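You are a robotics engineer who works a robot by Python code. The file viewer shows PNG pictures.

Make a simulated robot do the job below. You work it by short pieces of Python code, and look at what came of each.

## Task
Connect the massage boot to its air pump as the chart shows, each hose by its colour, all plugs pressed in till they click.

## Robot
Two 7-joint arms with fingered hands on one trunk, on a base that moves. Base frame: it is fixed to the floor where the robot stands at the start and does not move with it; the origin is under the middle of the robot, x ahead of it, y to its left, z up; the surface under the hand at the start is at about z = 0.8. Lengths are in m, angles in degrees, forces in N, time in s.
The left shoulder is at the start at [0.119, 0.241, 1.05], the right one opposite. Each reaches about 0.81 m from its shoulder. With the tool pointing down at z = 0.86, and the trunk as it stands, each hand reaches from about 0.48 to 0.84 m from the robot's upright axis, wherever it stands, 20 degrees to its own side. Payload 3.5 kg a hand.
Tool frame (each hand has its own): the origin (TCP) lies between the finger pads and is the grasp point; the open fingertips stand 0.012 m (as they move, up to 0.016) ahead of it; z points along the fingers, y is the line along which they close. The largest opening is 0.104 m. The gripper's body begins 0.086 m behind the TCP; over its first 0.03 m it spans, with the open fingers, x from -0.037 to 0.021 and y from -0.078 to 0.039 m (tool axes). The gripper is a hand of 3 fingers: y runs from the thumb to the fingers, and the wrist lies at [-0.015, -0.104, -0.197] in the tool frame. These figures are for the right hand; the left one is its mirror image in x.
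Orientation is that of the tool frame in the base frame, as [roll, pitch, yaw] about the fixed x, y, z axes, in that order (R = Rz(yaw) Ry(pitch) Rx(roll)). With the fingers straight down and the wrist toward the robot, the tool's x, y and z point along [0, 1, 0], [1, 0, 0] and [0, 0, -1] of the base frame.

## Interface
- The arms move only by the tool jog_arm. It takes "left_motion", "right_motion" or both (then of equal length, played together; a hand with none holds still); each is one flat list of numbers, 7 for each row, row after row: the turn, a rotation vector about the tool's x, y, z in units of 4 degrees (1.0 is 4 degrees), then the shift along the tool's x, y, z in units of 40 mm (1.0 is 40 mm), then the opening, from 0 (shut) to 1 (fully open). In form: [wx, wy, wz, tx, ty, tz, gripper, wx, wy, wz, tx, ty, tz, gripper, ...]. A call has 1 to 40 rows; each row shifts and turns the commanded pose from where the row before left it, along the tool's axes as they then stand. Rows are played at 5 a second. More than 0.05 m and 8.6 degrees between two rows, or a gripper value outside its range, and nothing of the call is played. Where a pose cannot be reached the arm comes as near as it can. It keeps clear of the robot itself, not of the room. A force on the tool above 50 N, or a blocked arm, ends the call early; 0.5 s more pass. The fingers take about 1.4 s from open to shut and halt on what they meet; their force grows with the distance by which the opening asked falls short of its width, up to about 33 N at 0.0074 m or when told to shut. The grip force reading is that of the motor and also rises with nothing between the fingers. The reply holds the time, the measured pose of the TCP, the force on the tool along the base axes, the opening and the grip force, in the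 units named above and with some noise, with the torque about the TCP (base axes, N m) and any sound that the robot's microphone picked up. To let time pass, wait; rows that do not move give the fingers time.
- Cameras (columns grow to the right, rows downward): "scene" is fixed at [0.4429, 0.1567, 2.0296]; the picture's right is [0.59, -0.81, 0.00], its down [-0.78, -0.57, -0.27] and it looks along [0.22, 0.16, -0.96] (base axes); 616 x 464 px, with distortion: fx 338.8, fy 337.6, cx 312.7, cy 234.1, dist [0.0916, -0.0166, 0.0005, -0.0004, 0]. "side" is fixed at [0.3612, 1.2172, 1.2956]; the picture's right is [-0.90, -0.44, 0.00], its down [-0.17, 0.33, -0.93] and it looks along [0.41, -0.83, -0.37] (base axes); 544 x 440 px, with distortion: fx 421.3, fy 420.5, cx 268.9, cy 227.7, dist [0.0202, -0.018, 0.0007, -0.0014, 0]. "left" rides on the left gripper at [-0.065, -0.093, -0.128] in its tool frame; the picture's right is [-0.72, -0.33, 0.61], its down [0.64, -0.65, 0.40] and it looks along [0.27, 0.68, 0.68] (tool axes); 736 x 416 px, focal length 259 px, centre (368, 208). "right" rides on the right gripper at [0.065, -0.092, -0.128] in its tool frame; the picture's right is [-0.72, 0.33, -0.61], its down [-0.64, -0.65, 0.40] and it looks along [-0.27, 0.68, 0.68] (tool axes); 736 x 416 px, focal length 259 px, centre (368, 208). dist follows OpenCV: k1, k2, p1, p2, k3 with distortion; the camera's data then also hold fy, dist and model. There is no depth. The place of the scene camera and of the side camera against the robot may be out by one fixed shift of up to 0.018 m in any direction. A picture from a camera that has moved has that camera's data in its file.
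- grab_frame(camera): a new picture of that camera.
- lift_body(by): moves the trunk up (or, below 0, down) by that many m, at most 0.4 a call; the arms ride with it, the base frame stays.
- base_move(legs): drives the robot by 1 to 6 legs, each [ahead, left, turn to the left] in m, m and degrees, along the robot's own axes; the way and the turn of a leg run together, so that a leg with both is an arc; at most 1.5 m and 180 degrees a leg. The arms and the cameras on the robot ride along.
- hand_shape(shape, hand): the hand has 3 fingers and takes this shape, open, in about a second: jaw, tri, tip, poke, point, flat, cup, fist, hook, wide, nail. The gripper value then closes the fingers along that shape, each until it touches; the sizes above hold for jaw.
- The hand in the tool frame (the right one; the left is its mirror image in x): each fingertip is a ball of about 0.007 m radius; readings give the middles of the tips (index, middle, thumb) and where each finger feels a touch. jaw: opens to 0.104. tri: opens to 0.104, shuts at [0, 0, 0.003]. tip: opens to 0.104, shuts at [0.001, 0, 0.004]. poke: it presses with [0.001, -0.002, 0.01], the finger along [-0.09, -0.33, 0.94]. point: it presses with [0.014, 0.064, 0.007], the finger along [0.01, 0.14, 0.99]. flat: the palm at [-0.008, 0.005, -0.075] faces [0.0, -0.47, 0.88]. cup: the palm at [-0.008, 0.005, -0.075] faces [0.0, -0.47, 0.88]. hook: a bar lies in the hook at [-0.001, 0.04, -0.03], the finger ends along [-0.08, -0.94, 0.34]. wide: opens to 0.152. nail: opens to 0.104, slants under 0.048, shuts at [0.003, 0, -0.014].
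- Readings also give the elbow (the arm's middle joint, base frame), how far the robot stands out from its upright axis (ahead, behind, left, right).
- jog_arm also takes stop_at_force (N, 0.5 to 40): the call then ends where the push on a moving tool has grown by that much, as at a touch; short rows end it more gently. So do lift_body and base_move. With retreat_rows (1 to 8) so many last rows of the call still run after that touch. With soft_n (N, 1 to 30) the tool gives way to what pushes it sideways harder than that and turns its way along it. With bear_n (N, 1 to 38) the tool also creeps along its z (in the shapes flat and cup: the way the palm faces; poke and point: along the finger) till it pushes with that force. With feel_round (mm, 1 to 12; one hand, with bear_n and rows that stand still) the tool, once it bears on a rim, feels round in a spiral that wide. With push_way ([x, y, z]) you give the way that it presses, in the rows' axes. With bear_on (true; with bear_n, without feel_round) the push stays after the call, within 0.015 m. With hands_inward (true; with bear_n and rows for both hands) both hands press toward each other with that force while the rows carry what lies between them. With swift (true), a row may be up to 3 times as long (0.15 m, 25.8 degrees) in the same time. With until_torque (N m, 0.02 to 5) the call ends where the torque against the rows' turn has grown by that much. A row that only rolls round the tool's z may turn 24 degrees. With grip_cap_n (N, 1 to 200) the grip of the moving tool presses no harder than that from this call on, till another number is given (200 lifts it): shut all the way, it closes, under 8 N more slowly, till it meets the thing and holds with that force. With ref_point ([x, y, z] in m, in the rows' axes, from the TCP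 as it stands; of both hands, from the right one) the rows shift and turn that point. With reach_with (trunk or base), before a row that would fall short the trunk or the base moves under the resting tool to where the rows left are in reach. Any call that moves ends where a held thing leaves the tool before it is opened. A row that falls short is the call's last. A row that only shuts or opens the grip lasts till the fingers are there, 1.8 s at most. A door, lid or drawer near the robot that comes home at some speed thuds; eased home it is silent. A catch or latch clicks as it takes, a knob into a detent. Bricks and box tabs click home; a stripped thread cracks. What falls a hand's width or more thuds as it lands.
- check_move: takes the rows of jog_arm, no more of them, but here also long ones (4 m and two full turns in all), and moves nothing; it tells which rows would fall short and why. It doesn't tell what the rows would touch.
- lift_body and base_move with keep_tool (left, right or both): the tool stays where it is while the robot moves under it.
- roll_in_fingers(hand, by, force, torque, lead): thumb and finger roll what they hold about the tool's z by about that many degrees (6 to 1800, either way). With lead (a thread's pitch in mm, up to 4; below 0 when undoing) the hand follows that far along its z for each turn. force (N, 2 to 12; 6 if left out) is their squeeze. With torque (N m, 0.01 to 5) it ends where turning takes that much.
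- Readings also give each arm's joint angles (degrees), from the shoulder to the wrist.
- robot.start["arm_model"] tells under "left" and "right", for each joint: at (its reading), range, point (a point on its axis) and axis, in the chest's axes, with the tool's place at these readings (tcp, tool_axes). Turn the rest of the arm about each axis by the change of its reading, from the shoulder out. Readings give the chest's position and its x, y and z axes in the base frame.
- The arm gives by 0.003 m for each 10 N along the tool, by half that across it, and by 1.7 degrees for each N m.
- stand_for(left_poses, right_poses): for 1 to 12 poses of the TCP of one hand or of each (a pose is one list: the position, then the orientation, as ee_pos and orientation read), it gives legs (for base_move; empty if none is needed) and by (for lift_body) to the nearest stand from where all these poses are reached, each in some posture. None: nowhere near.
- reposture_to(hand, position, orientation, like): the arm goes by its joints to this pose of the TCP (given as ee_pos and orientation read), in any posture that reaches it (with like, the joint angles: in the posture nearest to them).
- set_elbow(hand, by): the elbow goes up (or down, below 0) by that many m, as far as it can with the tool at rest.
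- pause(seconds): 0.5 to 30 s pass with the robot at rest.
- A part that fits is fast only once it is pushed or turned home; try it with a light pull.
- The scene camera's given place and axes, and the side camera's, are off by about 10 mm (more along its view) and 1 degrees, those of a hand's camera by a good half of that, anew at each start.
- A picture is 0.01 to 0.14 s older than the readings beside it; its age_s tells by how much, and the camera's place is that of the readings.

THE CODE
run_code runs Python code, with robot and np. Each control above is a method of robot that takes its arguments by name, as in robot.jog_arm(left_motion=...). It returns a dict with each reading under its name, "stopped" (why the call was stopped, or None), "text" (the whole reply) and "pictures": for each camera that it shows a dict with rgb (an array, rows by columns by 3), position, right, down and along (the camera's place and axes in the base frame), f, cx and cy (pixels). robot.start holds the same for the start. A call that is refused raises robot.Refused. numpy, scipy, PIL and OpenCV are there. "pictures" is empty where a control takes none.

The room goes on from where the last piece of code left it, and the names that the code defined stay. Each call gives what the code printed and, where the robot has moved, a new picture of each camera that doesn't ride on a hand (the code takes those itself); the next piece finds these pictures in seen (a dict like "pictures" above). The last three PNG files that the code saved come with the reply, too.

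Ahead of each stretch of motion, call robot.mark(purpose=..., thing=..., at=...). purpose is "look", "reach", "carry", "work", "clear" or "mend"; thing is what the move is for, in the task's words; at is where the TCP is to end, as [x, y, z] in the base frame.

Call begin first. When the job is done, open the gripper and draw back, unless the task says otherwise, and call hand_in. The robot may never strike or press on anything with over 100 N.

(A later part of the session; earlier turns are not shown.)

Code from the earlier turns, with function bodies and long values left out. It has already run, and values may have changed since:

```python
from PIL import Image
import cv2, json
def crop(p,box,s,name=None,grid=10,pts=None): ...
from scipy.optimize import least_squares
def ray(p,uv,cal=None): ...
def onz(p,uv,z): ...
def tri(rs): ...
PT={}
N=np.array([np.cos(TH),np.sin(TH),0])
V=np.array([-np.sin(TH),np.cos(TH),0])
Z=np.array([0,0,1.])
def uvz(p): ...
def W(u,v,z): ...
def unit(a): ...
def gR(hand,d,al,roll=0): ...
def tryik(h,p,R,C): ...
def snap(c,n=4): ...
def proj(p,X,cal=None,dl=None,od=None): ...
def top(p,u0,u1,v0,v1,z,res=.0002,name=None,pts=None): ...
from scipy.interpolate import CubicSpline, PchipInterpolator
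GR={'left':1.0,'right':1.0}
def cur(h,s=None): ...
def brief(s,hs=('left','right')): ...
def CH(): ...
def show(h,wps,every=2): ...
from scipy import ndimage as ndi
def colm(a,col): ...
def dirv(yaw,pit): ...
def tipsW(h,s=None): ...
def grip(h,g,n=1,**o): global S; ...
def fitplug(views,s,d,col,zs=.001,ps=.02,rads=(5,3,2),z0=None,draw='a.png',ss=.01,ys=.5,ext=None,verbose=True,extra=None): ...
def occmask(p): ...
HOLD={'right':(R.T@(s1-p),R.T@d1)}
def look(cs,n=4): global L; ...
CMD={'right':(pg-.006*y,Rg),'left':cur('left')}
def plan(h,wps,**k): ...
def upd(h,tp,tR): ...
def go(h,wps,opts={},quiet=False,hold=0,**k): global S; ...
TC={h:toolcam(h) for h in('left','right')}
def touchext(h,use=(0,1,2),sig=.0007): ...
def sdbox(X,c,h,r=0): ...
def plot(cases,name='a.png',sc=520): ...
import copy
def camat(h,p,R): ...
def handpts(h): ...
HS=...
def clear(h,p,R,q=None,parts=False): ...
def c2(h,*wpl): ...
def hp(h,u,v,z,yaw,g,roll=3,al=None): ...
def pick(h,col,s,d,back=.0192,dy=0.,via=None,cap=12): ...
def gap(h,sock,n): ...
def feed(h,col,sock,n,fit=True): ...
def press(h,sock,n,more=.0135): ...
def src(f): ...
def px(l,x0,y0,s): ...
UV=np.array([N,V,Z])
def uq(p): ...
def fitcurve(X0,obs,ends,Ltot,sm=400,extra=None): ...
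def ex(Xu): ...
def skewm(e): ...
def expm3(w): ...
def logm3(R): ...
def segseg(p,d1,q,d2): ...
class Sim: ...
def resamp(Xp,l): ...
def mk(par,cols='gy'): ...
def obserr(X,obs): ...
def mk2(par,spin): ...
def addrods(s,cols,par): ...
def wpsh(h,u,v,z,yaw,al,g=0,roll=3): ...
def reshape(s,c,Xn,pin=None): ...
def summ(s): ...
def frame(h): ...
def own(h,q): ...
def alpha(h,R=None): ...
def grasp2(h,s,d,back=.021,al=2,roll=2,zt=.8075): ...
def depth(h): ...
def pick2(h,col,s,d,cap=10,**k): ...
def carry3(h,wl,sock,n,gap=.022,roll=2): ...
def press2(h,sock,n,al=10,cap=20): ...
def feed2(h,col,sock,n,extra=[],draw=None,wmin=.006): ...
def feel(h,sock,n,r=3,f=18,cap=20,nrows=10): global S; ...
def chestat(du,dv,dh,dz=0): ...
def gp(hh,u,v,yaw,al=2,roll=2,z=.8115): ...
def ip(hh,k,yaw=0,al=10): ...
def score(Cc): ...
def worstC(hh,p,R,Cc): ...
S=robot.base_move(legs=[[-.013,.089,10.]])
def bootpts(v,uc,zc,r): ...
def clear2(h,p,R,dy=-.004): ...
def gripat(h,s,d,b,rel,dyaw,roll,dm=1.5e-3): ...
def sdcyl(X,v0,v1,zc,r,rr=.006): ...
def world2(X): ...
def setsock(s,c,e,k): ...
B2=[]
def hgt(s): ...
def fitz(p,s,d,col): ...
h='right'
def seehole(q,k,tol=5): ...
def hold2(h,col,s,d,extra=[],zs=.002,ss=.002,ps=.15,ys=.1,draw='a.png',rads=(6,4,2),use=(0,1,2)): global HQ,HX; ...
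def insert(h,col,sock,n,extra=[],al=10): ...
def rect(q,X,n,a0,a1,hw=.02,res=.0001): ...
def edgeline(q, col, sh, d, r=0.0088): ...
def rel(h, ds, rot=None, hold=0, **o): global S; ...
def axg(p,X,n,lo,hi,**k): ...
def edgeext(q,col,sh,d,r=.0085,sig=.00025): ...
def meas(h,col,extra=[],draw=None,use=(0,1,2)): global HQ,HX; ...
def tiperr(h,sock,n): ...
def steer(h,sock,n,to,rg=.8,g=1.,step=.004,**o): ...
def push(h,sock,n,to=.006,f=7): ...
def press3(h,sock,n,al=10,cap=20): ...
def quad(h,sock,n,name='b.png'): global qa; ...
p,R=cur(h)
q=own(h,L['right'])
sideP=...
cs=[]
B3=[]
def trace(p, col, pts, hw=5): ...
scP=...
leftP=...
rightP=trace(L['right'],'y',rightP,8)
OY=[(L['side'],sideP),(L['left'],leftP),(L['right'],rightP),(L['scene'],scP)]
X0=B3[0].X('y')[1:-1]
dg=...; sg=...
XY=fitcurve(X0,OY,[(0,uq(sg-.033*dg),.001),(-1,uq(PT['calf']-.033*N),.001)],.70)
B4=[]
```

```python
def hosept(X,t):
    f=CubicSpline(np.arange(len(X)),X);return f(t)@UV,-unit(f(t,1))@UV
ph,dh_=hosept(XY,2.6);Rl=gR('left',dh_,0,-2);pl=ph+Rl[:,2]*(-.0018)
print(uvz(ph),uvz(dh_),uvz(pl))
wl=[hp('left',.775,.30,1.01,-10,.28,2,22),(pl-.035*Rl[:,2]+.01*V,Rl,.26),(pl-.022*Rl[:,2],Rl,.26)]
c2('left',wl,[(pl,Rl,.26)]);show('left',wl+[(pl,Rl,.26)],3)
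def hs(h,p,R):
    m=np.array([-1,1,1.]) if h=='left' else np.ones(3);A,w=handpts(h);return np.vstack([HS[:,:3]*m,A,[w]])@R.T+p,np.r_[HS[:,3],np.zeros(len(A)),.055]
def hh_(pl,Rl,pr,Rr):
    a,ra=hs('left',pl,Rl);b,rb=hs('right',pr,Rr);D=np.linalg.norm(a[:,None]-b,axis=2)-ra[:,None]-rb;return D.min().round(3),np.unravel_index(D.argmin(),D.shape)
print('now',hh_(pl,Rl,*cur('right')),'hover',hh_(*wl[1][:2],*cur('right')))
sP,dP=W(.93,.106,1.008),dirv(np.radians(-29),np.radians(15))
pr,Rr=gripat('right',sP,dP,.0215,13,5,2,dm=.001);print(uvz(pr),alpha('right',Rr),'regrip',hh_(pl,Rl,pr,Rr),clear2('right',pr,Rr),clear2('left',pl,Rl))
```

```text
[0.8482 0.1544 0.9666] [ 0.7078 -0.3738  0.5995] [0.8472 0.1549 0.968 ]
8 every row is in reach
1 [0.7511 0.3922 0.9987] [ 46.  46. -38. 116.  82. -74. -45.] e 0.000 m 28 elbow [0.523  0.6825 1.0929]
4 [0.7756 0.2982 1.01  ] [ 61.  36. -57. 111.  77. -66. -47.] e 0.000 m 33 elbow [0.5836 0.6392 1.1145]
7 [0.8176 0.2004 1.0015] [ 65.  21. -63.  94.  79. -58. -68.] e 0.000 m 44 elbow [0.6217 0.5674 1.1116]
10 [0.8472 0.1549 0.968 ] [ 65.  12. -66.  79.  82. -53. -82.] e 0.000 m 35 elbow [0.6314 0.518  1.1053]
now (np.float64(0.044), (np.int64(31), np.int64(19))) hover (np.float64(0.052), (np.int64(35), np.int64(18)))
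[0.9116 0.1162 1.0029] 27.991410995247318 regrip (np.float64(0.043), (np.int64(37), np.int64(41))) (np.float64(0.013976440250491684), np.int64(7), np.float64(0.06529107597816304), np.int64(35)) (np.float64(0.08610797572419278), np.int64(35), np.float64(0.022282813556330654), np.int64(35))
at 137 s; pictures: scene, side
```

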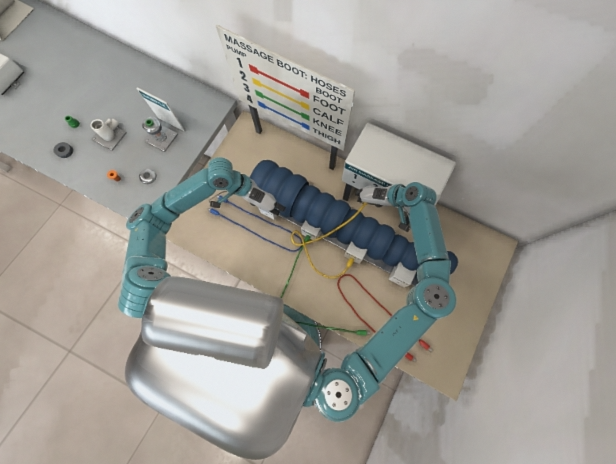

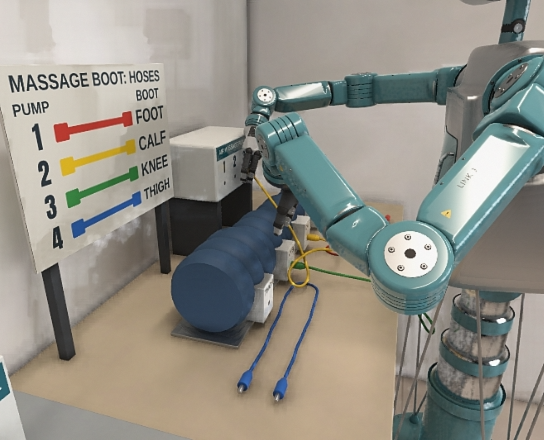

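```python
robot.mark(purpose='mend',thing='yellow hose behind the plug',at=[float(x) for x in pl])
go('left',wl);brief(S,['right'])
look(['left','right'],3)
def hose3d(views,X,t0,t1,col):
    f=CubicSpline(np.arange(len(X)),X);ts=np.linspace(t0,t1,14);Pn=f(ts)@UV;obs=[]
    for q in views:
        uv=proj(q,Pn);tr=trace(q,col,uv,9);img=q['rgb'].astype(float);ok=[]
        for i,c in enumerate(tr):
            t=unit(uv[min(i+1,13)]-uv[max(i-1,0)]);nn=np.array([t[1],-t[0]]);w=q['f']*.0035/np.linalg.norm(Pn[i]-q['position'])
            m=[colm(img[int(round(c[1]+k*w*nn[1])),int(round(c[0]+k*w*nn[0]))],col) for k in(-.6,0,.6)];ok.append(min(m)>.7)
        obs.append((q,tr,np.array(ok)))
    def mod(x): return Pn+x[:3]+np.outer(ts-ts.mean(),x[3:])
    def res(x):
        r=[x/.003]
        for q,tr,ok in obs:
            uv=proj(q,mod(x));T=np.gradient(uv,axis=0);T/=np.linalg.norm(T,axis=1)[:,None];r.append((np.cross(T,tr-uv))[ok]/.5)
        return np.concatenate(r)
    x=least_squares(res,np.zeros(6),loss='soft_l1',x_scale=.001).x;print('shift',uvz(x[:3]),uvz(x[3:]),[o[2].sum() for o in obs]);return ts,mod(x),obs
ts,Pn,obs=hose3d([L['left'],L['right']],XY,.8,4.2,'y')
im=Image.new('RGB',(1600,800));im.paste(crop(L['left'],(290,170,490,370),4,grid=0,pts=proj(L['left'],Pn)),(0,0));im.paste(crop(L['right'],(250,130,450,330),4,grid=0,pts=proj(L['right'],Pn)),(800,0));im.save('a.png')
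```

```text
t 139.4 stopped None
left uvz [0.8363 0.1615 0.9855] rpy [178.0, -36.5, -19.3] F(uvz) [0.  0.1 0.1] w 0.0275 gf 0.1 
   tips [[-0.0063, 0.0204, 0.0036], [0.0104, 0.0217, 0.0034], [-0.0002, -0.022, 0.003]] q [54.8, 7.4, -49.1, 84.3, 68.7, -67.0, -81.3] elbow [0.6089 0.4997 1.0639]
  > right_touch: [[0.0086, 0.0125, -0.0136], -, [-0.0011, -0.0081, -0.0209]]
  > left joints allow a turn about the tool's z of: [180.0, -70.0]
   err [ 0.0004 -0.0003 -0.0001] [0.11 0.31 0.19]
t 139.4 stopped None
right uvz [0.9174 0.1316 1.0026] rpy [175.4, 11.7, -161.1] F(uvz) [ 0.1  0.3 -0.6] w 0.0072 gf 4.3 
   tips [[0.0064, 0.0077, 0.0031], [-0.0106, 0.0103, 0.0025], [0.0002, -0.0059, 0.0022]] q [90.2, 28.4, -92.2, 58.8, 127.6, -62.0, -84.7] elbow [ 0.6676 -0.1143  1.2218]
  > right_touch: [[0.0086, 0.0125, -0.0136], -, [-0.0011, -0.0081, -0.0209]]
  > left joints allow a turn about the tool's z of: [180.0, -70.0]
shift [ 0.0002 -0.0002 -0.0002] [0.0008 0.0002 0.0002] [np.int64(8), np.int64(9)]
at 139 s; pictures: scene, side, a.png
```

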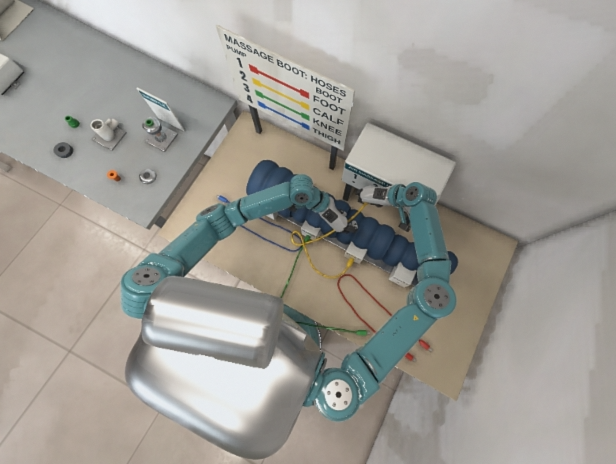

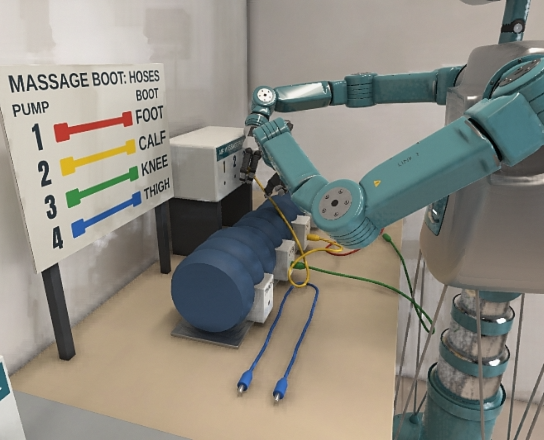

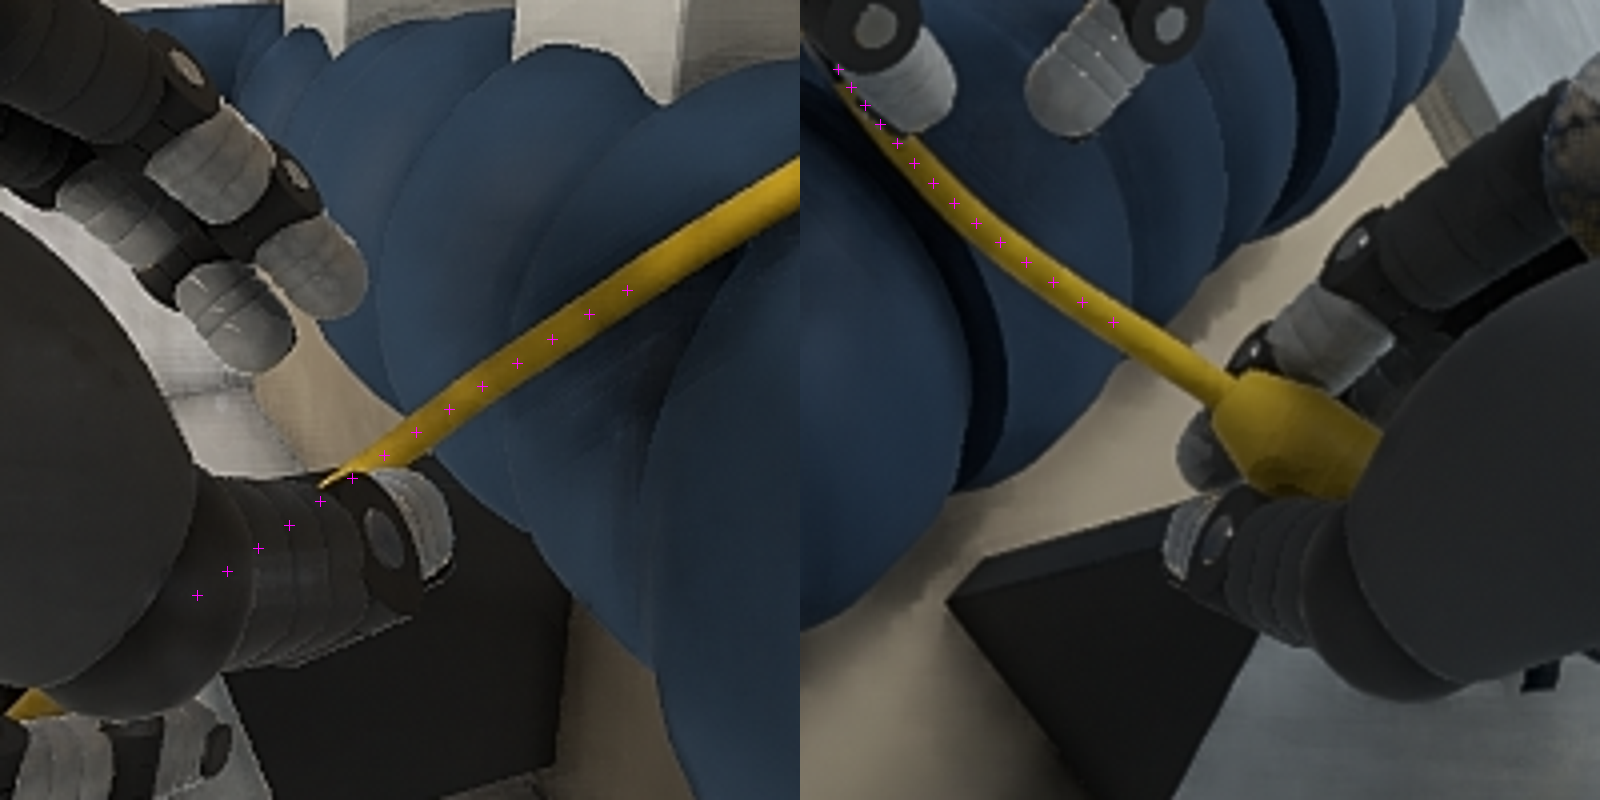

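```python
ph=np.array([np.interp(2.6,ts,Pn[:,k]) for k in range(3)]);pl=ph-.0016*Rl[:,2]
go('left',[(pl,Rl,.22)],step=.01)
p,R=cur('left');print('hose in tool',R.T@(ph-p))
if abs((R.T@(ph-p))[2]-.0016)<.0016:
    grip('left',0.,grip_cap_n=7)
look(['left','right'],2)
im=Image.new('RGB',(1600,800));im.paste(crop(L['left'],(290,170,490,370),4,grid=0),(0,0));im.paste(crop(L['right'],(250,130,450,330),4,grid=0),(800,0));im.save('a.png')
```

```text
t 140.7 stopped None
left uvz [0.8465 0.1546 0.966 ] rpy [178.2, -36.8, -19.6] F(uvz) [-0.3 -1.2  0.4] w 0.0247 gf 0.0 
   tips [[-0.0063, 0.0174, 0.0045], [0.0109, 0.0194, 0.004], [-0.0001, -0.0192, 0.0027]] q [54.8, 5.3, -49.5, 78.2, 69.3, -64.7, -86.0] elbow [0.6099 0.4893 1.0685]
  > right_touch: [[0.0081, 0.0119, -0.0134], -, [-0.0011, -0.0082, -0.0205]]
  > left joints allow a turn about the tool's z of: [160.0, -70.0]
   err [-0.0011 -0.0001 -0.0017] [ 0.16 -0.02  0.01]
hose in tool [ 0.0018 -0.0006  0.0007]
t 142.2 stopped None
left uvz [0.8464 0.1547 0.9664] rpy [178.1, -37.0, -19.7] F(uvz) [-0.9 -0.1 -0.7] w 0.0 gf 5.9 
   tips [[-0.007, 0.0036, 0.0042], [0.01, 0.0032, 0.0042], [-0.0001, -0.0147, 0.004]] q [54.8, 5.3, -49.5, 78.3, 69.2, -64.7, -86.0] elbow [0.6099 0.4893 1.0685]
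  > left_mean force: [-0.29, -0.12, 0.02]
  > right_mean force: [-0.15, 0.05, -0.15]
  > right_touch: [[0.0081, 0.0105, -0.0118], -, [-0.0011, -0.0079, -0.0196]]
  > left joints allow a turn about the tool's z of: [160.0, -70.0]
at 143 s; pictures: scene, side, a.png
```

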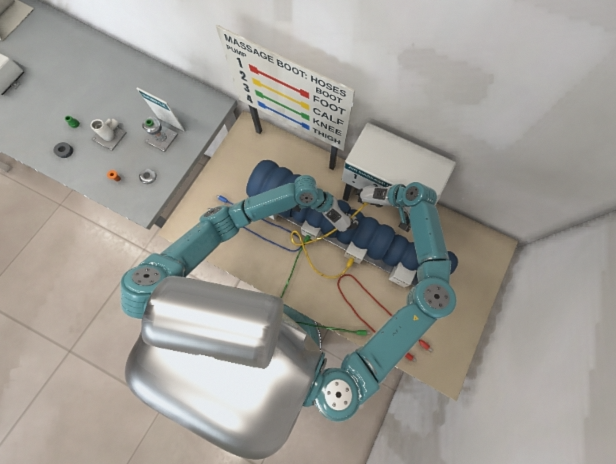

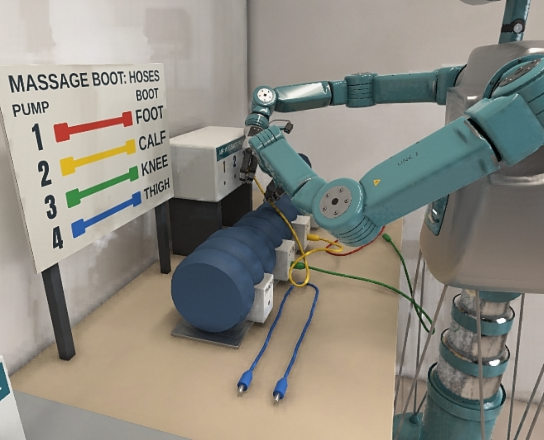

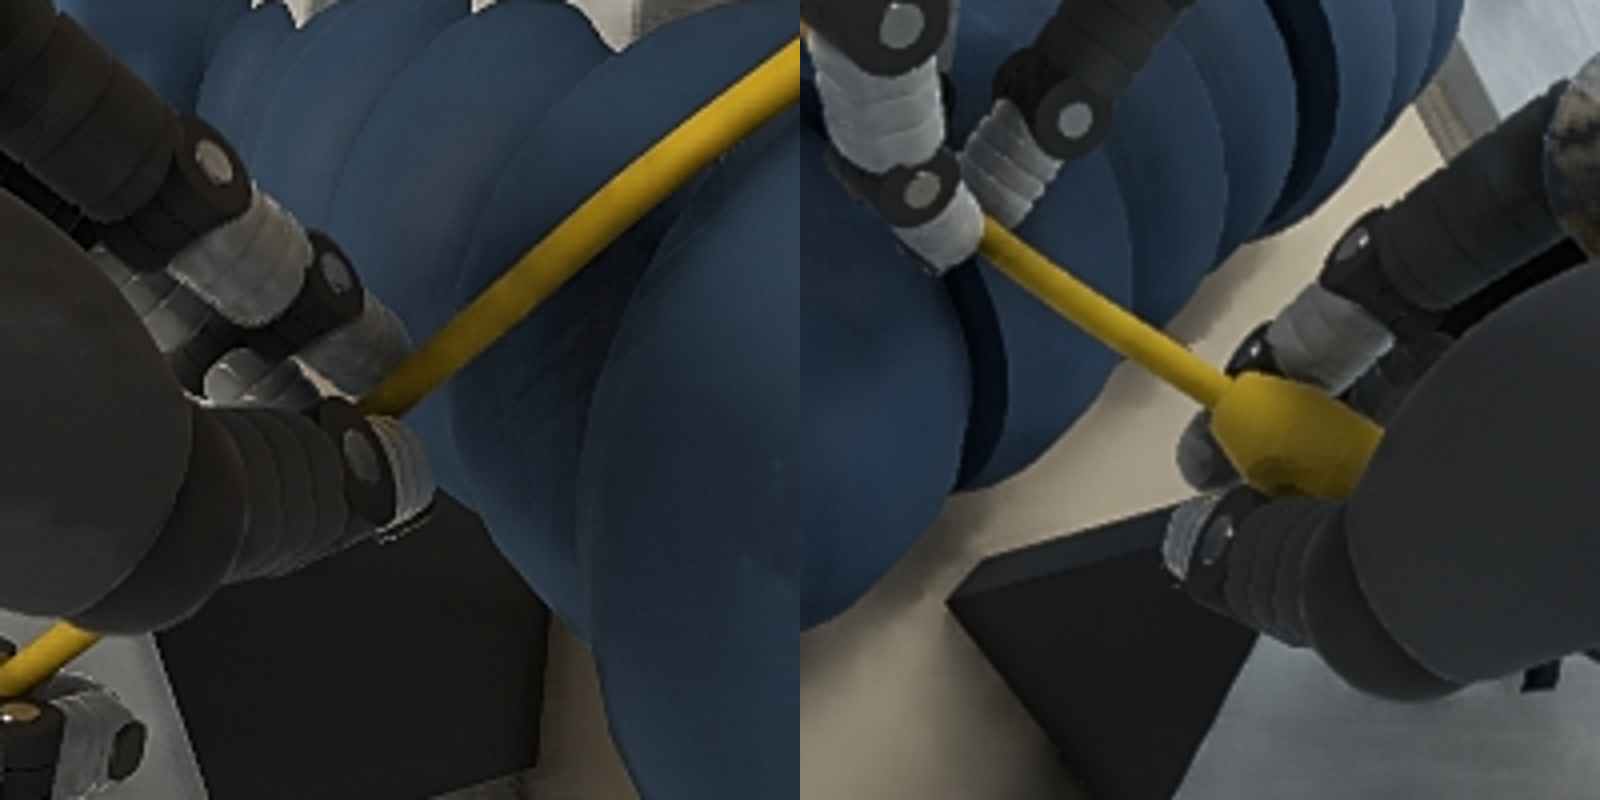

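```python
r_=robot.grab_frame(camera='left');print(r_['text'])
ts,Pn2,obs=hose3d([L['left'],L['right']],XY,.8,4.2,'y');p,R=cur('left');print(((Pn2-p)@R).round(4)[4:11])
print(R.T@(np.array(tipsW('left'))-p).T)
```

```text
taken
shift [ 0.0032  0.0014 -0.0035] [-0.0005 -0.001  -0.    ] [np.int64(2), np.int64(5)]
[[ 0.0216 -0.0048  0.0042]
 [ 0.0145 -0.0041  0.0046]
 [ 0.0073 -0.0036  0.0048]
 [ 0.0002 -0.0033  0.0049]
 [-0.0069 -0.003   0.0048]
 [-0.014  -0.0029  0.0046]
 [-0.0211 -0.0029  0.0042]]
[[-0.007   0.01   -0.0001]
 [ 0.0036  0.0032 -0.0147]
 [ 0.0042  0.0042  0.004 ]]
at 143 s; pictures: none, as the robot has not moved
```

```python
lp=trace(L['left'],'y',px([(780,72),(700,145),(600,228),(500,305),(420,370)],290,170,4),8);lp=np.vstack([lp,px([(65,640),(15,678)],290,170,4)])
rp=trace(L['right'],'y',px([(195,240),(250,275),(330,330),(400,376)],250,130,4),6);rp=np.vstack([rp,px([(3,22)],250,130,4)])
p,R=cur('left');xs=np.linspace(-.08,.07,60)
def cv(x): return np.c_[xs,np.polyval(x[:3],xs),np.polyval(x[3:],xs)]
def res(x):
    r=[];Xs=cv(x)@R.T+p
    for q_,Pp in((L['left'],lp),(L['right'],rp)):
        Q=proj(q_,Xs);a=Q[:-1];ab=Q[1:]-a;t=np.clip(np.einsum('kij,ij->ki',Pp[:,None]-a,ab)/((ab*ab).sum(1)+1e-9),0,1);r.append(np.linalg.norm(Pp[:,None]-a-t[...,None]*ab,axis=2).min(1))
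    return np.concatenate(r+[x[[0,3]]*.3])
so=least_squares(res,[0,0,-.003,0,0,.002],x_scale=[1,.05,.001]*2);print(so.x,so.fun.round(1));print(np.c_[[-.007,0,.01],np.polyval(so.x[:3],[-.007,0,.01]),np.polyval(so.x[3:],[-.007,0,.01])])
im=Image.new('RGB',(1600,800));im.paste(crop(L['left'],(345,230,425,310),10,grid=0,pts=proj(L['left'],tipsW('left'))),(0,0));im.paste(crop(L['right'],(250,140,330,220),10,grid=0,pts=proj(L['right'],tipsW('left'))),(800,0));im.save('a.png')
```

```text
[-0.694  -0.0072 -0.0038 -1.4282 -0.0092  0.0048] [ 0.8  0.6  1.1  0.2  0.9  0.2  0.1  0.4  0.2  0.4  0.3  0.  -0.2 -0.4]
[[-0.007  -0.0037  0.0048]
 [ 0.     -0.0038  0.0048]
 [ 0.01   -0.0039  0.0045]]
at 143 s; pictures: a.png
```

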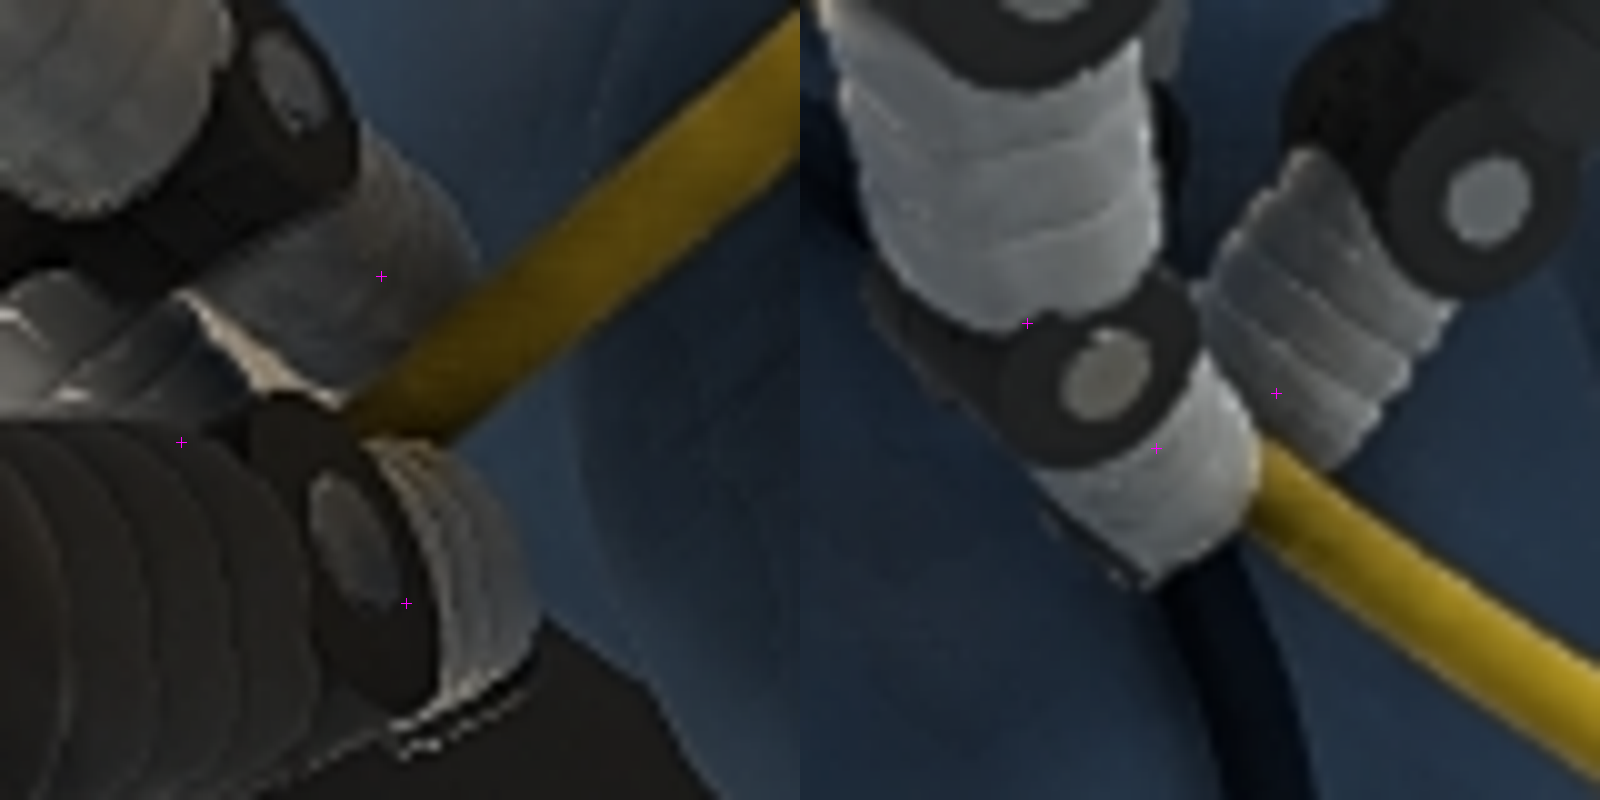

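```python
h='right';sP,dP=W(.931,.111,1.009),dirv(np.radians(-27),np.radians(16))
pr,Rr=gripat(h,sP,dP,.0215,13,5,2,dm=0.)
robot.mark(purpose='mend',thing='yellow hose plug',at=[float(x) for x in pr])
GR[h]=.36;p,R=cur(h);CMD[h]=(p,R)
r_=[0,0,0,0,0,0,.36]+plan(h,[(pr,Rr,.36)],dstep=8.4,ease=False)
S=robot.jog_arm(right_motion=r_);upd(h,pr,Rr);brief(S)
L={'right':frame('right'),'left':frame('left')}
im=Image.new('RGB',(1600,800));im.paste(crop(L['left'],(200,216,400,416),4,grid=0),(0,0));im.paste(crop(L['right'],(260,150,460,350),4,grid=0),(800,0));im.save('a.png')
```

```text
t 145.5 stopped None
left uvz [0.8464 0.1545 0.9661] rpy [178.1, -36.7, -19.7] F(uvz) [-0.4  0.2 -0.2] w 0.0 gf 6.9 
   tips [[-0.0067, 0.0031, 0.0043], [0.012, 0.0051, 0.0046], [0.0, -0.0125, 0.0034]] q [54.9, 5.3, -49.5, 78.4, 69.2, -64.8, -85.8] elbow [0.609  0.4862 1.0672]
right uvz [0.911  0.1209 1.0056] rpy [177.7, 28.7, 166.2] F(uvz) [0.5 0.  0.1] w 0.0368 gf 0.1 
   tips [[0.0062, 0.0253, 0.0035], [-0.0106, 0.0258, 0.0044], [-0.0003, -0.0272, 0.0035]] q [106.2, 38.2, -117.6, 99.8, 57.8, -28.6, 9.2] elbow [ 0.642  -0.1629  1.2832]
  > right joints allow a turn about the tool's z of: [90.0, -10.0]
at 145 s; pictures: scene, side, a.png
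```

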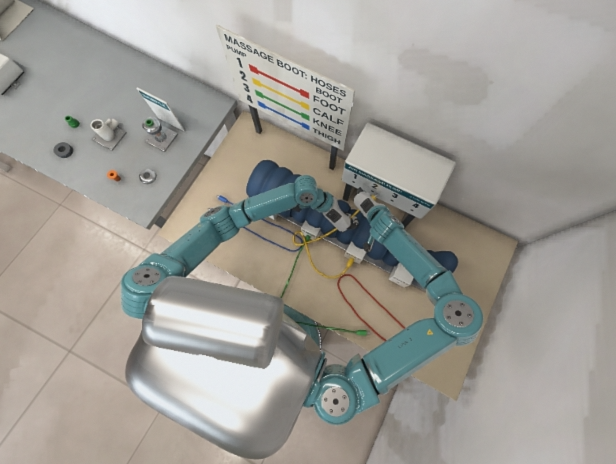

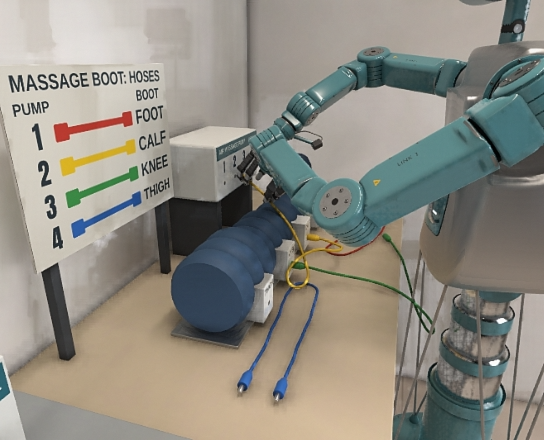

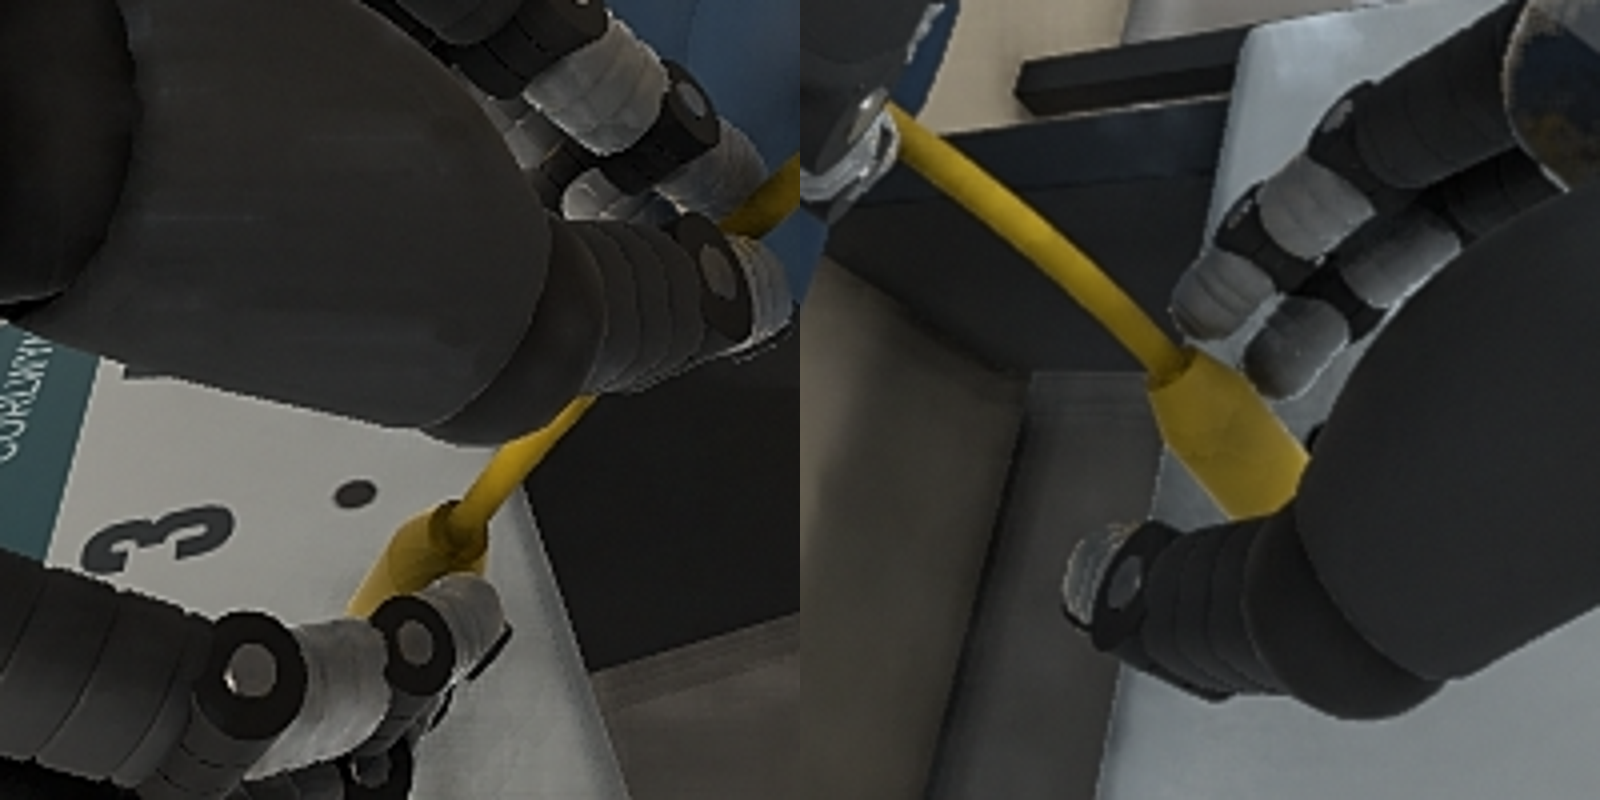

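```python
L={'right':snap('right',3),'left':snap('left',3)}
tl=tri([ray(L['right'],px([(1172-800,368)],260,150,4)[0]),ray(L['left'],px([(458,533)],200,216,4)[0])]);print('tail',uvz(tl))
q=own(h,L['right']);q['occ'][:]=False;ql=dict(L['left']);occmask(ql);ql['occ']&=False
d0=dirv(np.radians(-22),np.radians(14))
sP,dP=fitplug([q,ql],tl+.033*d0,d0,'y',zs=.003,ss=.003,ps=.2,ys=.2,rads=(7,4,2),draw='a.png')
p,R=cur(h);print(R.T@(sP-p),R.T@dP)
pr,Rr=gripat(h,sP,dP,.0215,13,3,2,dm=.0015);print(uvz(pr-p),np.degrees(logm3(Rr@R.T)),alpha(h,Rr),clear2(h,pr,Rr),hh_(*cur('left'),pr,Rr))
```

```text
tail [0.9125 0.1321 0.9972]
shoulder [0.9432 0.1234 1.0025] yaw -14.1 pitch 5.7 sd [0.0003 0.0003 0.0003] [0.9 0.9] n [75, 24] rms 0.56
[-0.0238  0.0138  0.0171] [-0.9116  0.1245  0.3918]
[ 0.0114  0.0077 -0.0052] [ 1.3034  9.9727 10.5147] 18.658335207893437 (np.float64(0.007379580428661348), np.int64(7), np.float64(0.06856680948331219), np.int64(35)) (np.float64(0.057), (np.int64(33), np.int64(19)))
at 145 s; pictures: a.png
```

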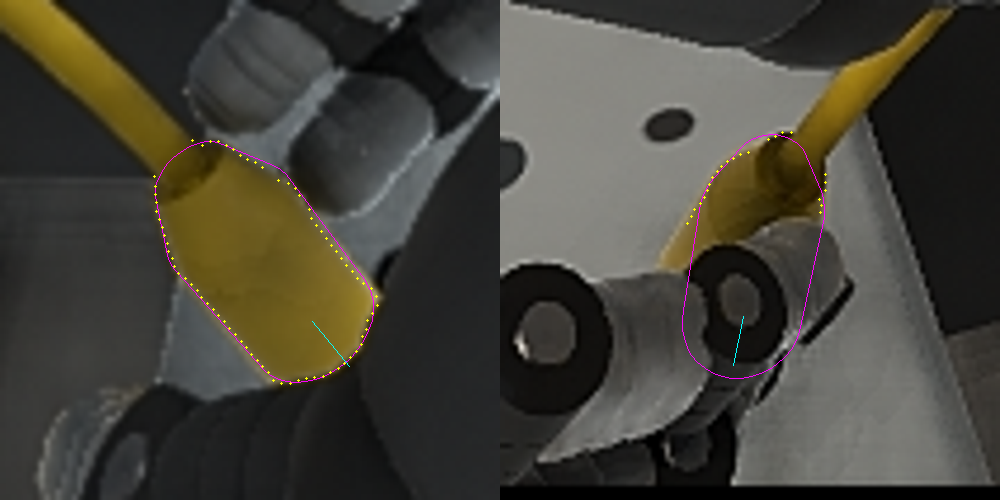

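```python
def polyocc(q,poly):
    m=np.zeros(q['rgb'].shape[:2],np.uint8);cv2.fillPoly(m,[np.round(poly).astype(np.int32)],1);q['occ']=ndi.binary_dilation(m>0,iterations=2);return q
polyocc(q,px([(300,540),(430,520),(490,510),(510,450),(560,330),(800,330),(800,800),(300,800)],260,150,4))
polyocc(ql,px([(200,615),(350,615),(385,597),(420,590),(450,572),(490,572),(520,620),(520,800),(200,800)],200,216,4))
for yaw,pit in((-22,18),(-30,25)):
    d0=dirv(np.radians(yaw),np.radians(pit));sP,dP=fitplug([q,ql],tl+.033*d0,d0,'y',zs=.003,ss=.003,ps=.2,ys=.2,rads=(7,4,2),draw='a.png')
p,R=cur(h);print(R.T@(sP-p),R.T@dP,uvz(sP+.015*dP))
pr,Rr=gripat(h,sP,dP,.0215,13,3,2,dm=.0015);print(uvz(pr-p),np.degrees(logm3(Rr@R.T)),alpha(h,Rr),clear2(h,pr,Rr),hh_(*cur('left'),pr,Rr))
```

```text
shoulder [0.9418 0.1202 1.0072] yaw -22.5 pitch 17.3 sd [0.0003 0.0004 0.0004] [1. 1.] n [50, 31] rms 0.49
shoulder [0.9417 0.1201 1.0073] yaw -22.8 pitch 17.6 sd [0.0003 0.0004 0.0004] [1. 1.] n [50, 31] rms 0.50
[-0.026   0.0104  0.0127] [-0.9813 -0.0182  0.1918] [0.9549 0.1146 1.0119]
[ 0.0118  0.0072 -0.0047] [-0.4956 -1.8358  1.8054] 30.599987245908235 (np.float64(0.005537539602372877), np.int64(7), np.float64(0.06848405275196671), np.int64(35)) (np.float64(0.044), (np.int64(37), np.int64(41)))
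at 145 s; pictures: a.png
```

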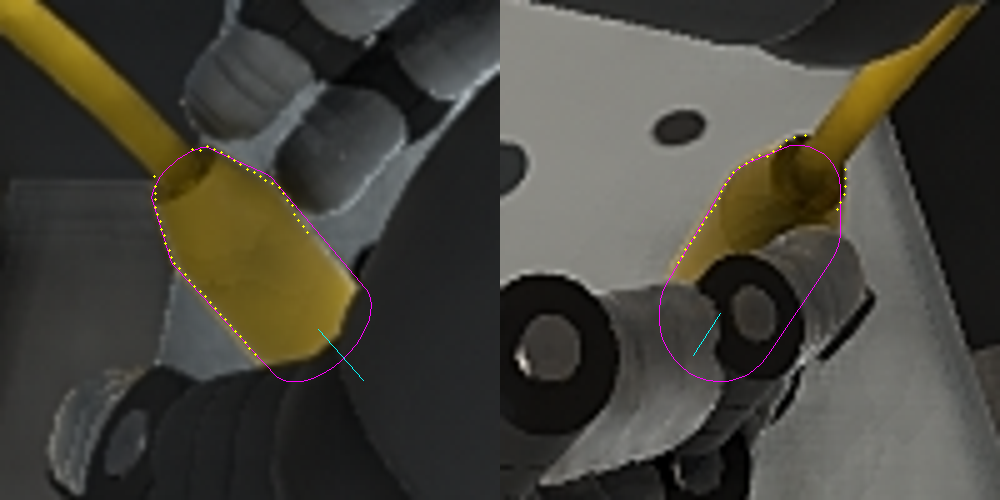

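```python
sc=snap('scene',2)
print('chart posts',[uvz(onz(sc,np.array(x),.8)) for x in[(258,132),(332,168)]])
free=np.zeros((416,736),np.uint8)
cv2.fillPoly(free,[np.array([(0,175),(230,138),(275,138),(345,185),(385,232),(385,265),(410,300),(400,330),(330,355),(280,345),(205,295),(160,385),(160,416),(0,416)])],1)
dist=ndi.distance_transform_edt(free==0);C=CH();res=[]
for u in(.84,.86,.88):
  for v in(.27,.30):
    for z in(1.0,1.03,1.06):
      for yaw in(-35,-45,-55):
        for al in(20,30,40):
            p,R,_=hp('left',u,v,z,yaw,0,2,al);qq=camat('left',p,R);uv=proj(qq,np.array([PT['p2'],PT['p2']-.03*N,PT['p3'],PT['p3']-.03*N,PT['p1'],PT['p1']-.03*N]))
            if uv[:4,1].max()>402: continue
            mg=min(dist[int(min(415,y)),int(x)] for x,y in uv[:4]);d=PT['p2']-qq['position'];w=uq(p+R@np.array([.015,-.104,-.197]))
            if mg>8: res.append((round(float(unit(d)@N),2),round(np.linalg.norm(d),3),u,v,z,yaw,al,round(mg),uv[[0,2,4]].round().tolist(),w.round(3)))
res.sort(key=lambda r:r[0])
for r in res[:14]:
    p,R,_=hp('left',*r[2:6],0,2,r[6]);b=tryik('left',p,R,C);print(r,round(b[0]),round(clear('left',p,R,b[1])[0],3))
```

```text
chart posts [array([1.0603, 0.6711, 0.8   ]), array([1.0637, 0.3258, 0.8   ])]
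(0.29, np.float64(0.334), 0.84, 0.3, 1.0, -55, 20, 16, [[262.0, 396.0], [249.0, 375.0], [283.0, 429.0]], array([0.9  , 0.407, 1.187])) 25 0.107
at 145 s; pictures: none, as the robot has not moved
```

```python
rng=np.random.default_rng(0);res=[];TP=np.array([PT['p2'],PT['p2']-.03*N,PT['p3'],PT['p3']-.03*N,PT['p1'],PT['p1']-.03*N]);RH=ip('right','p1',8,14)[1:]
for i in range(60000):
    u,v,z,yaw,al,roll=rng.uniform([.8,.25,.99,-75,-5,-30],[.93,.38,1.15,20,60,40]);R=gR('left',dirv(np.radians(yaw),0),al,-roll);p=W(u,v,z);cp=p+R@TC['left']['position'];d=PT['p2']-cp;dn=np.linalg.norm(d)
    if dn>.36 or d@N/dn>.33 or d@N/dn<.08: continue
    uv=proj(camat('left',p,R),TP)
    if uv[:,1].max()>404 or uv[:,1].min()<10 or uv[:,0].min()<10 or uv[:,0].max()>725: continue
    mg=min(dist[int(y),int(x)] for x,y in uv)
    if mg<6: continue
    X,r=hs('left',p,R);X=X@UV.T
    cl=min((sdbox(X,np.array([1.034,.063,1.042]),np.array([.08,.182,.067]))[0]-r).min(),(1.04-X[:,0]-r).min(),(np.hypot(X[:,0]-.857,X[:,2]-.88)-.078-r).min())
    if cl<.025 or hh_(p,R,*RH)[0]<.025: continue
    res.append((round(dn,3),round(d@N/dn,2),round(d@Z/dn,2),np.round([u,v,z],3).tolist(),round(yaw),round(al),round(roll),round(mg),round(cl,3),uv[[0,2,4]].round().tolist(),p,R))
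res.sort(key=lambda r:r[0]+.3*r[1]);print(len(res))
for r in res[:25]: print(r[:-2],round(tryik('left',r[-2],r[-1],C)[0]))
```

```text
586
(np.float64(0.306), np.float64(0.09), np.float64(-0.32), [0.881, 0.257, 1.1], -73, 59, 2, 51, np.float64(0.042), [[494.0, 342.0], [472.0, 342.0], [532.0, 343.0]]) 0
(np.float64(0.311), np.float64(0.08), np.float64(-0.53), [0.878, 0.27, 1.069], -72, 19, -5, 9, np.float64(0.037), [[352.0, 396.0], [319.0, 398.0], [402.0, 392.0]]) -9
(np.float64(0.318), np.float64(0.08), np.float64(-0.23), [0.891, 0.274, 1.08], -69, 55, 10, 23, np.float64(0.034), [[452.0, 342.0], [438.0, 338.0], [477.0, 349.0]]) 3
(np.float64(0.32), np.float64(0.08), np.float64(-0.41), [0.888, 0.259, 1.115], -70, 51, 1, 32, np.float64(0.037), [[477.0, 332.0], [452.0, 334.0], [519.0, 330.0]]) 2
(np.float64(0.322), np.float64(0.08), np.float64(-0.29), [0.885, 0.279, 1.063], -75, 60, -21, 13, np.float64(0.05), [[451.0, 330.0], [436.0, 336.0], [475.0, 320.0]]) -12
(np.float64(0.312), np.float64(0.12), np.float64(-0.19), [0.875, 0.271, 1.075], -71, 60, 8, 42, np.float64(0.05), [[471.0, 361.0], [456.0, 354.0], [496.0, 372.0]]) -8
(np.float64(0.319), np.float64(0.1), np.float64(-0.4), [0.878, 0.262, 1.097], -71, 46, 1, 19, np.float64(0.047), [[454.0, 360.0], [429.0, 359.0], [495.0, 360.0]]) 2
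(np.float64(0.313), np.float64(0.12), np.float64(-0.37), [0.865, 0.26, 1.101], -75, 56, -5, 54, np.float64(0.058), [[499.0, 354.0], [473.0, 355.0], [542.0, 352.0]]) 0
(np.float64(0.321), np.float64(0.1), np.float64(-0.31), [0.872, 0.281, 1.057], -70, 37, 5, 13, np.float64(0.036), [[386.0, 392.0], [367.0, 386.0], [416.0, 400.0]]) 1
(np.float64(0.322), np.float64(0.1), np.float64(-0.25), [0.892, 0.273, 1.085], -65, 50, 15, 16, np.float64(0.03), [[443.0, 344.0], [428.0, 337.0], [469.0, 355.0]]) -5
(np.float64(0.322), np.float64(0.1), np.float64(-0.48), [0.882, 0.251, 1.125], -74, 56, -15, 44, np.float64(0.045), [[497.0, 302.0], [470.0, 313.0], [539.0, 284.0]]) -21
(np.float64(0.33), np.float64(0.08), np.float64(-0.33), [0.909, 0.273, 1.102], -63, 56, 0, 25, np.float64(0.033), [[453.0, 292.0], [435.0, 293.0], [483.0, 290.0]]) 4
(np.float64(0.314), np.float64(0.14), np.float64(-0.38), [0.863, 0.258, 1.099], -73, 51, 1, 43, np.float64(0.061), [[481.0, 374.0], [454.0, 371.0], [526.0, 380.0]]) 0
(np.float64(0.315), np.float64(0.14), np.float64(-0.17), [0.88, 0.272, 1.076], -66, 54, 22, 33, np.float64(0.035), [[450.0, 366.0], [438.0, 354.0], [469.0, 386.0]]) -9
(np.float64(0.312), np.float64(0.15), np.float64(-0.18), [0.915, 0.268, 1.101], -56, 56, 33, 63, np.float64(0.03), [[484.0, 316.0], [473.0, 304.0], [503.0, 338.0]]) -12
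(np.float64(0.309), np.float64(0.16), np.float64(-0.31), [0.896, 0.251, 1.124], -60, 56, 21, 71, np.float64(0.032), [[506.0, 331.0], [483.0, 318.0], [548.0, 353.0]]) 26
(np.float64(0.324), np.float64(0.12), np.float64(-0.25), [0.871, 0.281, 1.063], -72, 51, 1, 14, np.float64(0.06), [[434.0, 372.0], [418.0, 367.0], [461.0, 379.0]]) 3
(np.float64(0.333), np.float64(0.09), np.float64(-0.41), [0.904, 0.268, 1.113], -61, 42, 10, 6, np.float64(0.028), [[441.0, 323.0], [418.0, 318.0], [478.0, 329.0]]) -6
(np.float64(0.331), np.float64(0.1), np.float64(-0.47), [0.877, 0.271, 1.1], -72, 38, -4, 7, np.float64(0.052), [[431.0, 364.0], [403.0, 366.0], [473.0, 360.0]]) -4
(np.float64(0.318), np.float64(0.15), np.float64(-0.34), [0.864, 0.277, 1.051], -73, 40, -7, 21, np.float64(0.066), [[400.0, 396.0], [377.0, 393.0], [435.0, 400.0]]) -24
(np.float64(0.33), np.float64(0.11), np.float64(-0.12), [0.884, 0.29, 1.063], -68, 59, 14, 25, np.float64(0.041), [[445.0, 349.0], [437.0, 341.0], [459.0, 361.0]]) 7
(np.float64(0.336), np.float64(0.09), np.float64(-0.34), [0.881, 0.282, 1.115], -71, 55, 6, 50, np.float64(0.045), [[489.0, 345.0], [467.0, 343.0], [525.0, 348.0]]) -12
(np.float64(0.336), np.float64(0.09), np.float64(-0.24), [0.894, 0.289, 1.09], -67, 57, 10, 27, np.float64(0.04), [[459.0, 330.0], [444.0, 326.0], [482.0, 335.0]]) -4
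(np.float64(0.322), np.float64(0.14), np.float64(-0.24), [0.872, 0.275, 1.087], -69, 54, 14, 40, np.float64(0.045), [[463.0, 371.0], [447.0, 361.0], [492.0, 386.0]]) -15
(np.float64(0.323), np.float64(0.14), np.float64(-0.39), [0.904, 0.256, 1.145], -58, 55, 18, 80, np.float64(0.035), [[518.0, 310.0], [490.0, 300.0], [565.0, 326.0]]) 28
at 145 s; pictures: none, as the robot has not moved
```

```python
pl0,Rl0=cur('left');res.sort(key=lambda r:np.linalg.norm(r[-2]-pl0)+.15*np.linalg.norm(logm3(r[-1]@Rl0.T))+.3*r[1]+r[0])
n_=0
for r in res[:150]:
    b=tryik('left',r[-2],r[-1],C)
    if b[0]>22 and r[7]>=12:
        print(r[:-2],round(b[0]),b[1].round());n_+=1
        if n_>10: break
```

```text
(np.float64(0.338), np.float64(0.27), np.float64(-0.53), [0.925, 0.257, 1.13], -31, 36, 3, 16, np.float64(0.03), [[427.0, 241.0], [401.0, 227.0], [467.0, 262.0]]) 37 [ 82.  14. -52.  61.  99. -76. -95.]
(np.float64(0.317), np.float64(0.24), np.float64(-0.17), [0.883, 0.265, 1.08], -54, 53, 23, 28, np.float64(0.051), [[447.0, 332.0], [436.0, 315.0], [466.0, 361.0]]) 35 [ 78.  19. -68.  48. -34.  80.  43.]
(np.float64(0.34), np.float64(0.21), np.float64(-0.44), [0.917, 0.267, 1.119], -40, 39, 10, 24, np.float64(0.035), [[432.0, 269.0], [410.0, 257.0], [467.0, 288.0]]) 32 [  80.   13.  -47.   52.  107.  -83. -110.]
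(np.float64(0.337), np.float64(0.16), np.float64(-0.22), [0.919, 0.286, 1.078], -49, 54, 8, 21, np.float64(0.041), [[424.0, 266.0], [411.0, 260.0], [444.0, 277.0]]) 41 [ 79.  22. -65.  52. -48.  74.  41.]
(np.float64(0.319), np.float64(0.22), np.float64(-0.06), [0.877, 0.274, 1.057], -60, 57, 25, 20, np.float64(0.052), [[434.0, 348.0], [430.0, 333.0], [442.0, 374.0]]) 25 [ 78.  15. -73.  35. -28.  90.  33.]
(np.float64(0.339), np.float64(0.25), np.float64(-0.45), [0.906, 0.261, 1.122], -39, 38, 10, 23, np.float64(0.037), [[434.0, 278.0], [411.0, 263.0], [471.0, 300.0]]) 34 [  78.   15.  -47.   59.  106.  -81. -104.]
(np.float64(0.325), np.float64(0.21), np.float64(-0.24), [0.894, 0.27, 1.086], -55, 59, 6, 29, np.float64(0.044), [[451.0, 293.0], [434.0, 284.0], [477.0, 307.0]]) 43 [ 76.  24. -63.  62. -49.  72.  40.]
(np.float64(0.33), np.float64(0.14), np.float64(-0.21), [0.896, 0.281, 1.081], -61, 59, 6, 25, np.float64(0.048), [[449.0, 305.0], [435.0, 300.0], [471.0, 314.0]]) 34 [ 81.  21. -70.  49. -41.  81.  29.]
(np.float64(0.309), np.float64(0.16), np.float64(-0.31), [0.896, 0.251, 1.124], -60, 56, 21, 71, np.float64(0.032), [[506.0, 331.0], [483.0, 318.0], [548.0, 353.0]]) 26 [ 86.  12. -74.  34. -28.  89.  38.]
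(np.float64(0.319), np.float64(0.18), np.float64(-0.29), [0.883, 0.261, 1.103], -61, 58, 8, 43, np.float64(0.045), [[479.0, 320.0], [459.0, 311.0], [514.0, 334.0]]) 36 [ 82.  21. -70.  54. -40.  79.  36.]
(np.float64(0.329), np.float64(0.23), np.float64(-0.45), [0.904, 0.25, 1.125], -40, 34, 19, 16, np.float64(0.032), [[445.0, 306.0], [422.0, 287.0], [483.0, 336.0]]) 27 [  81.    8.  -45.   43.  111.  -88. -107.]
at 145 s; pictures: none, as the robot has not moved
```

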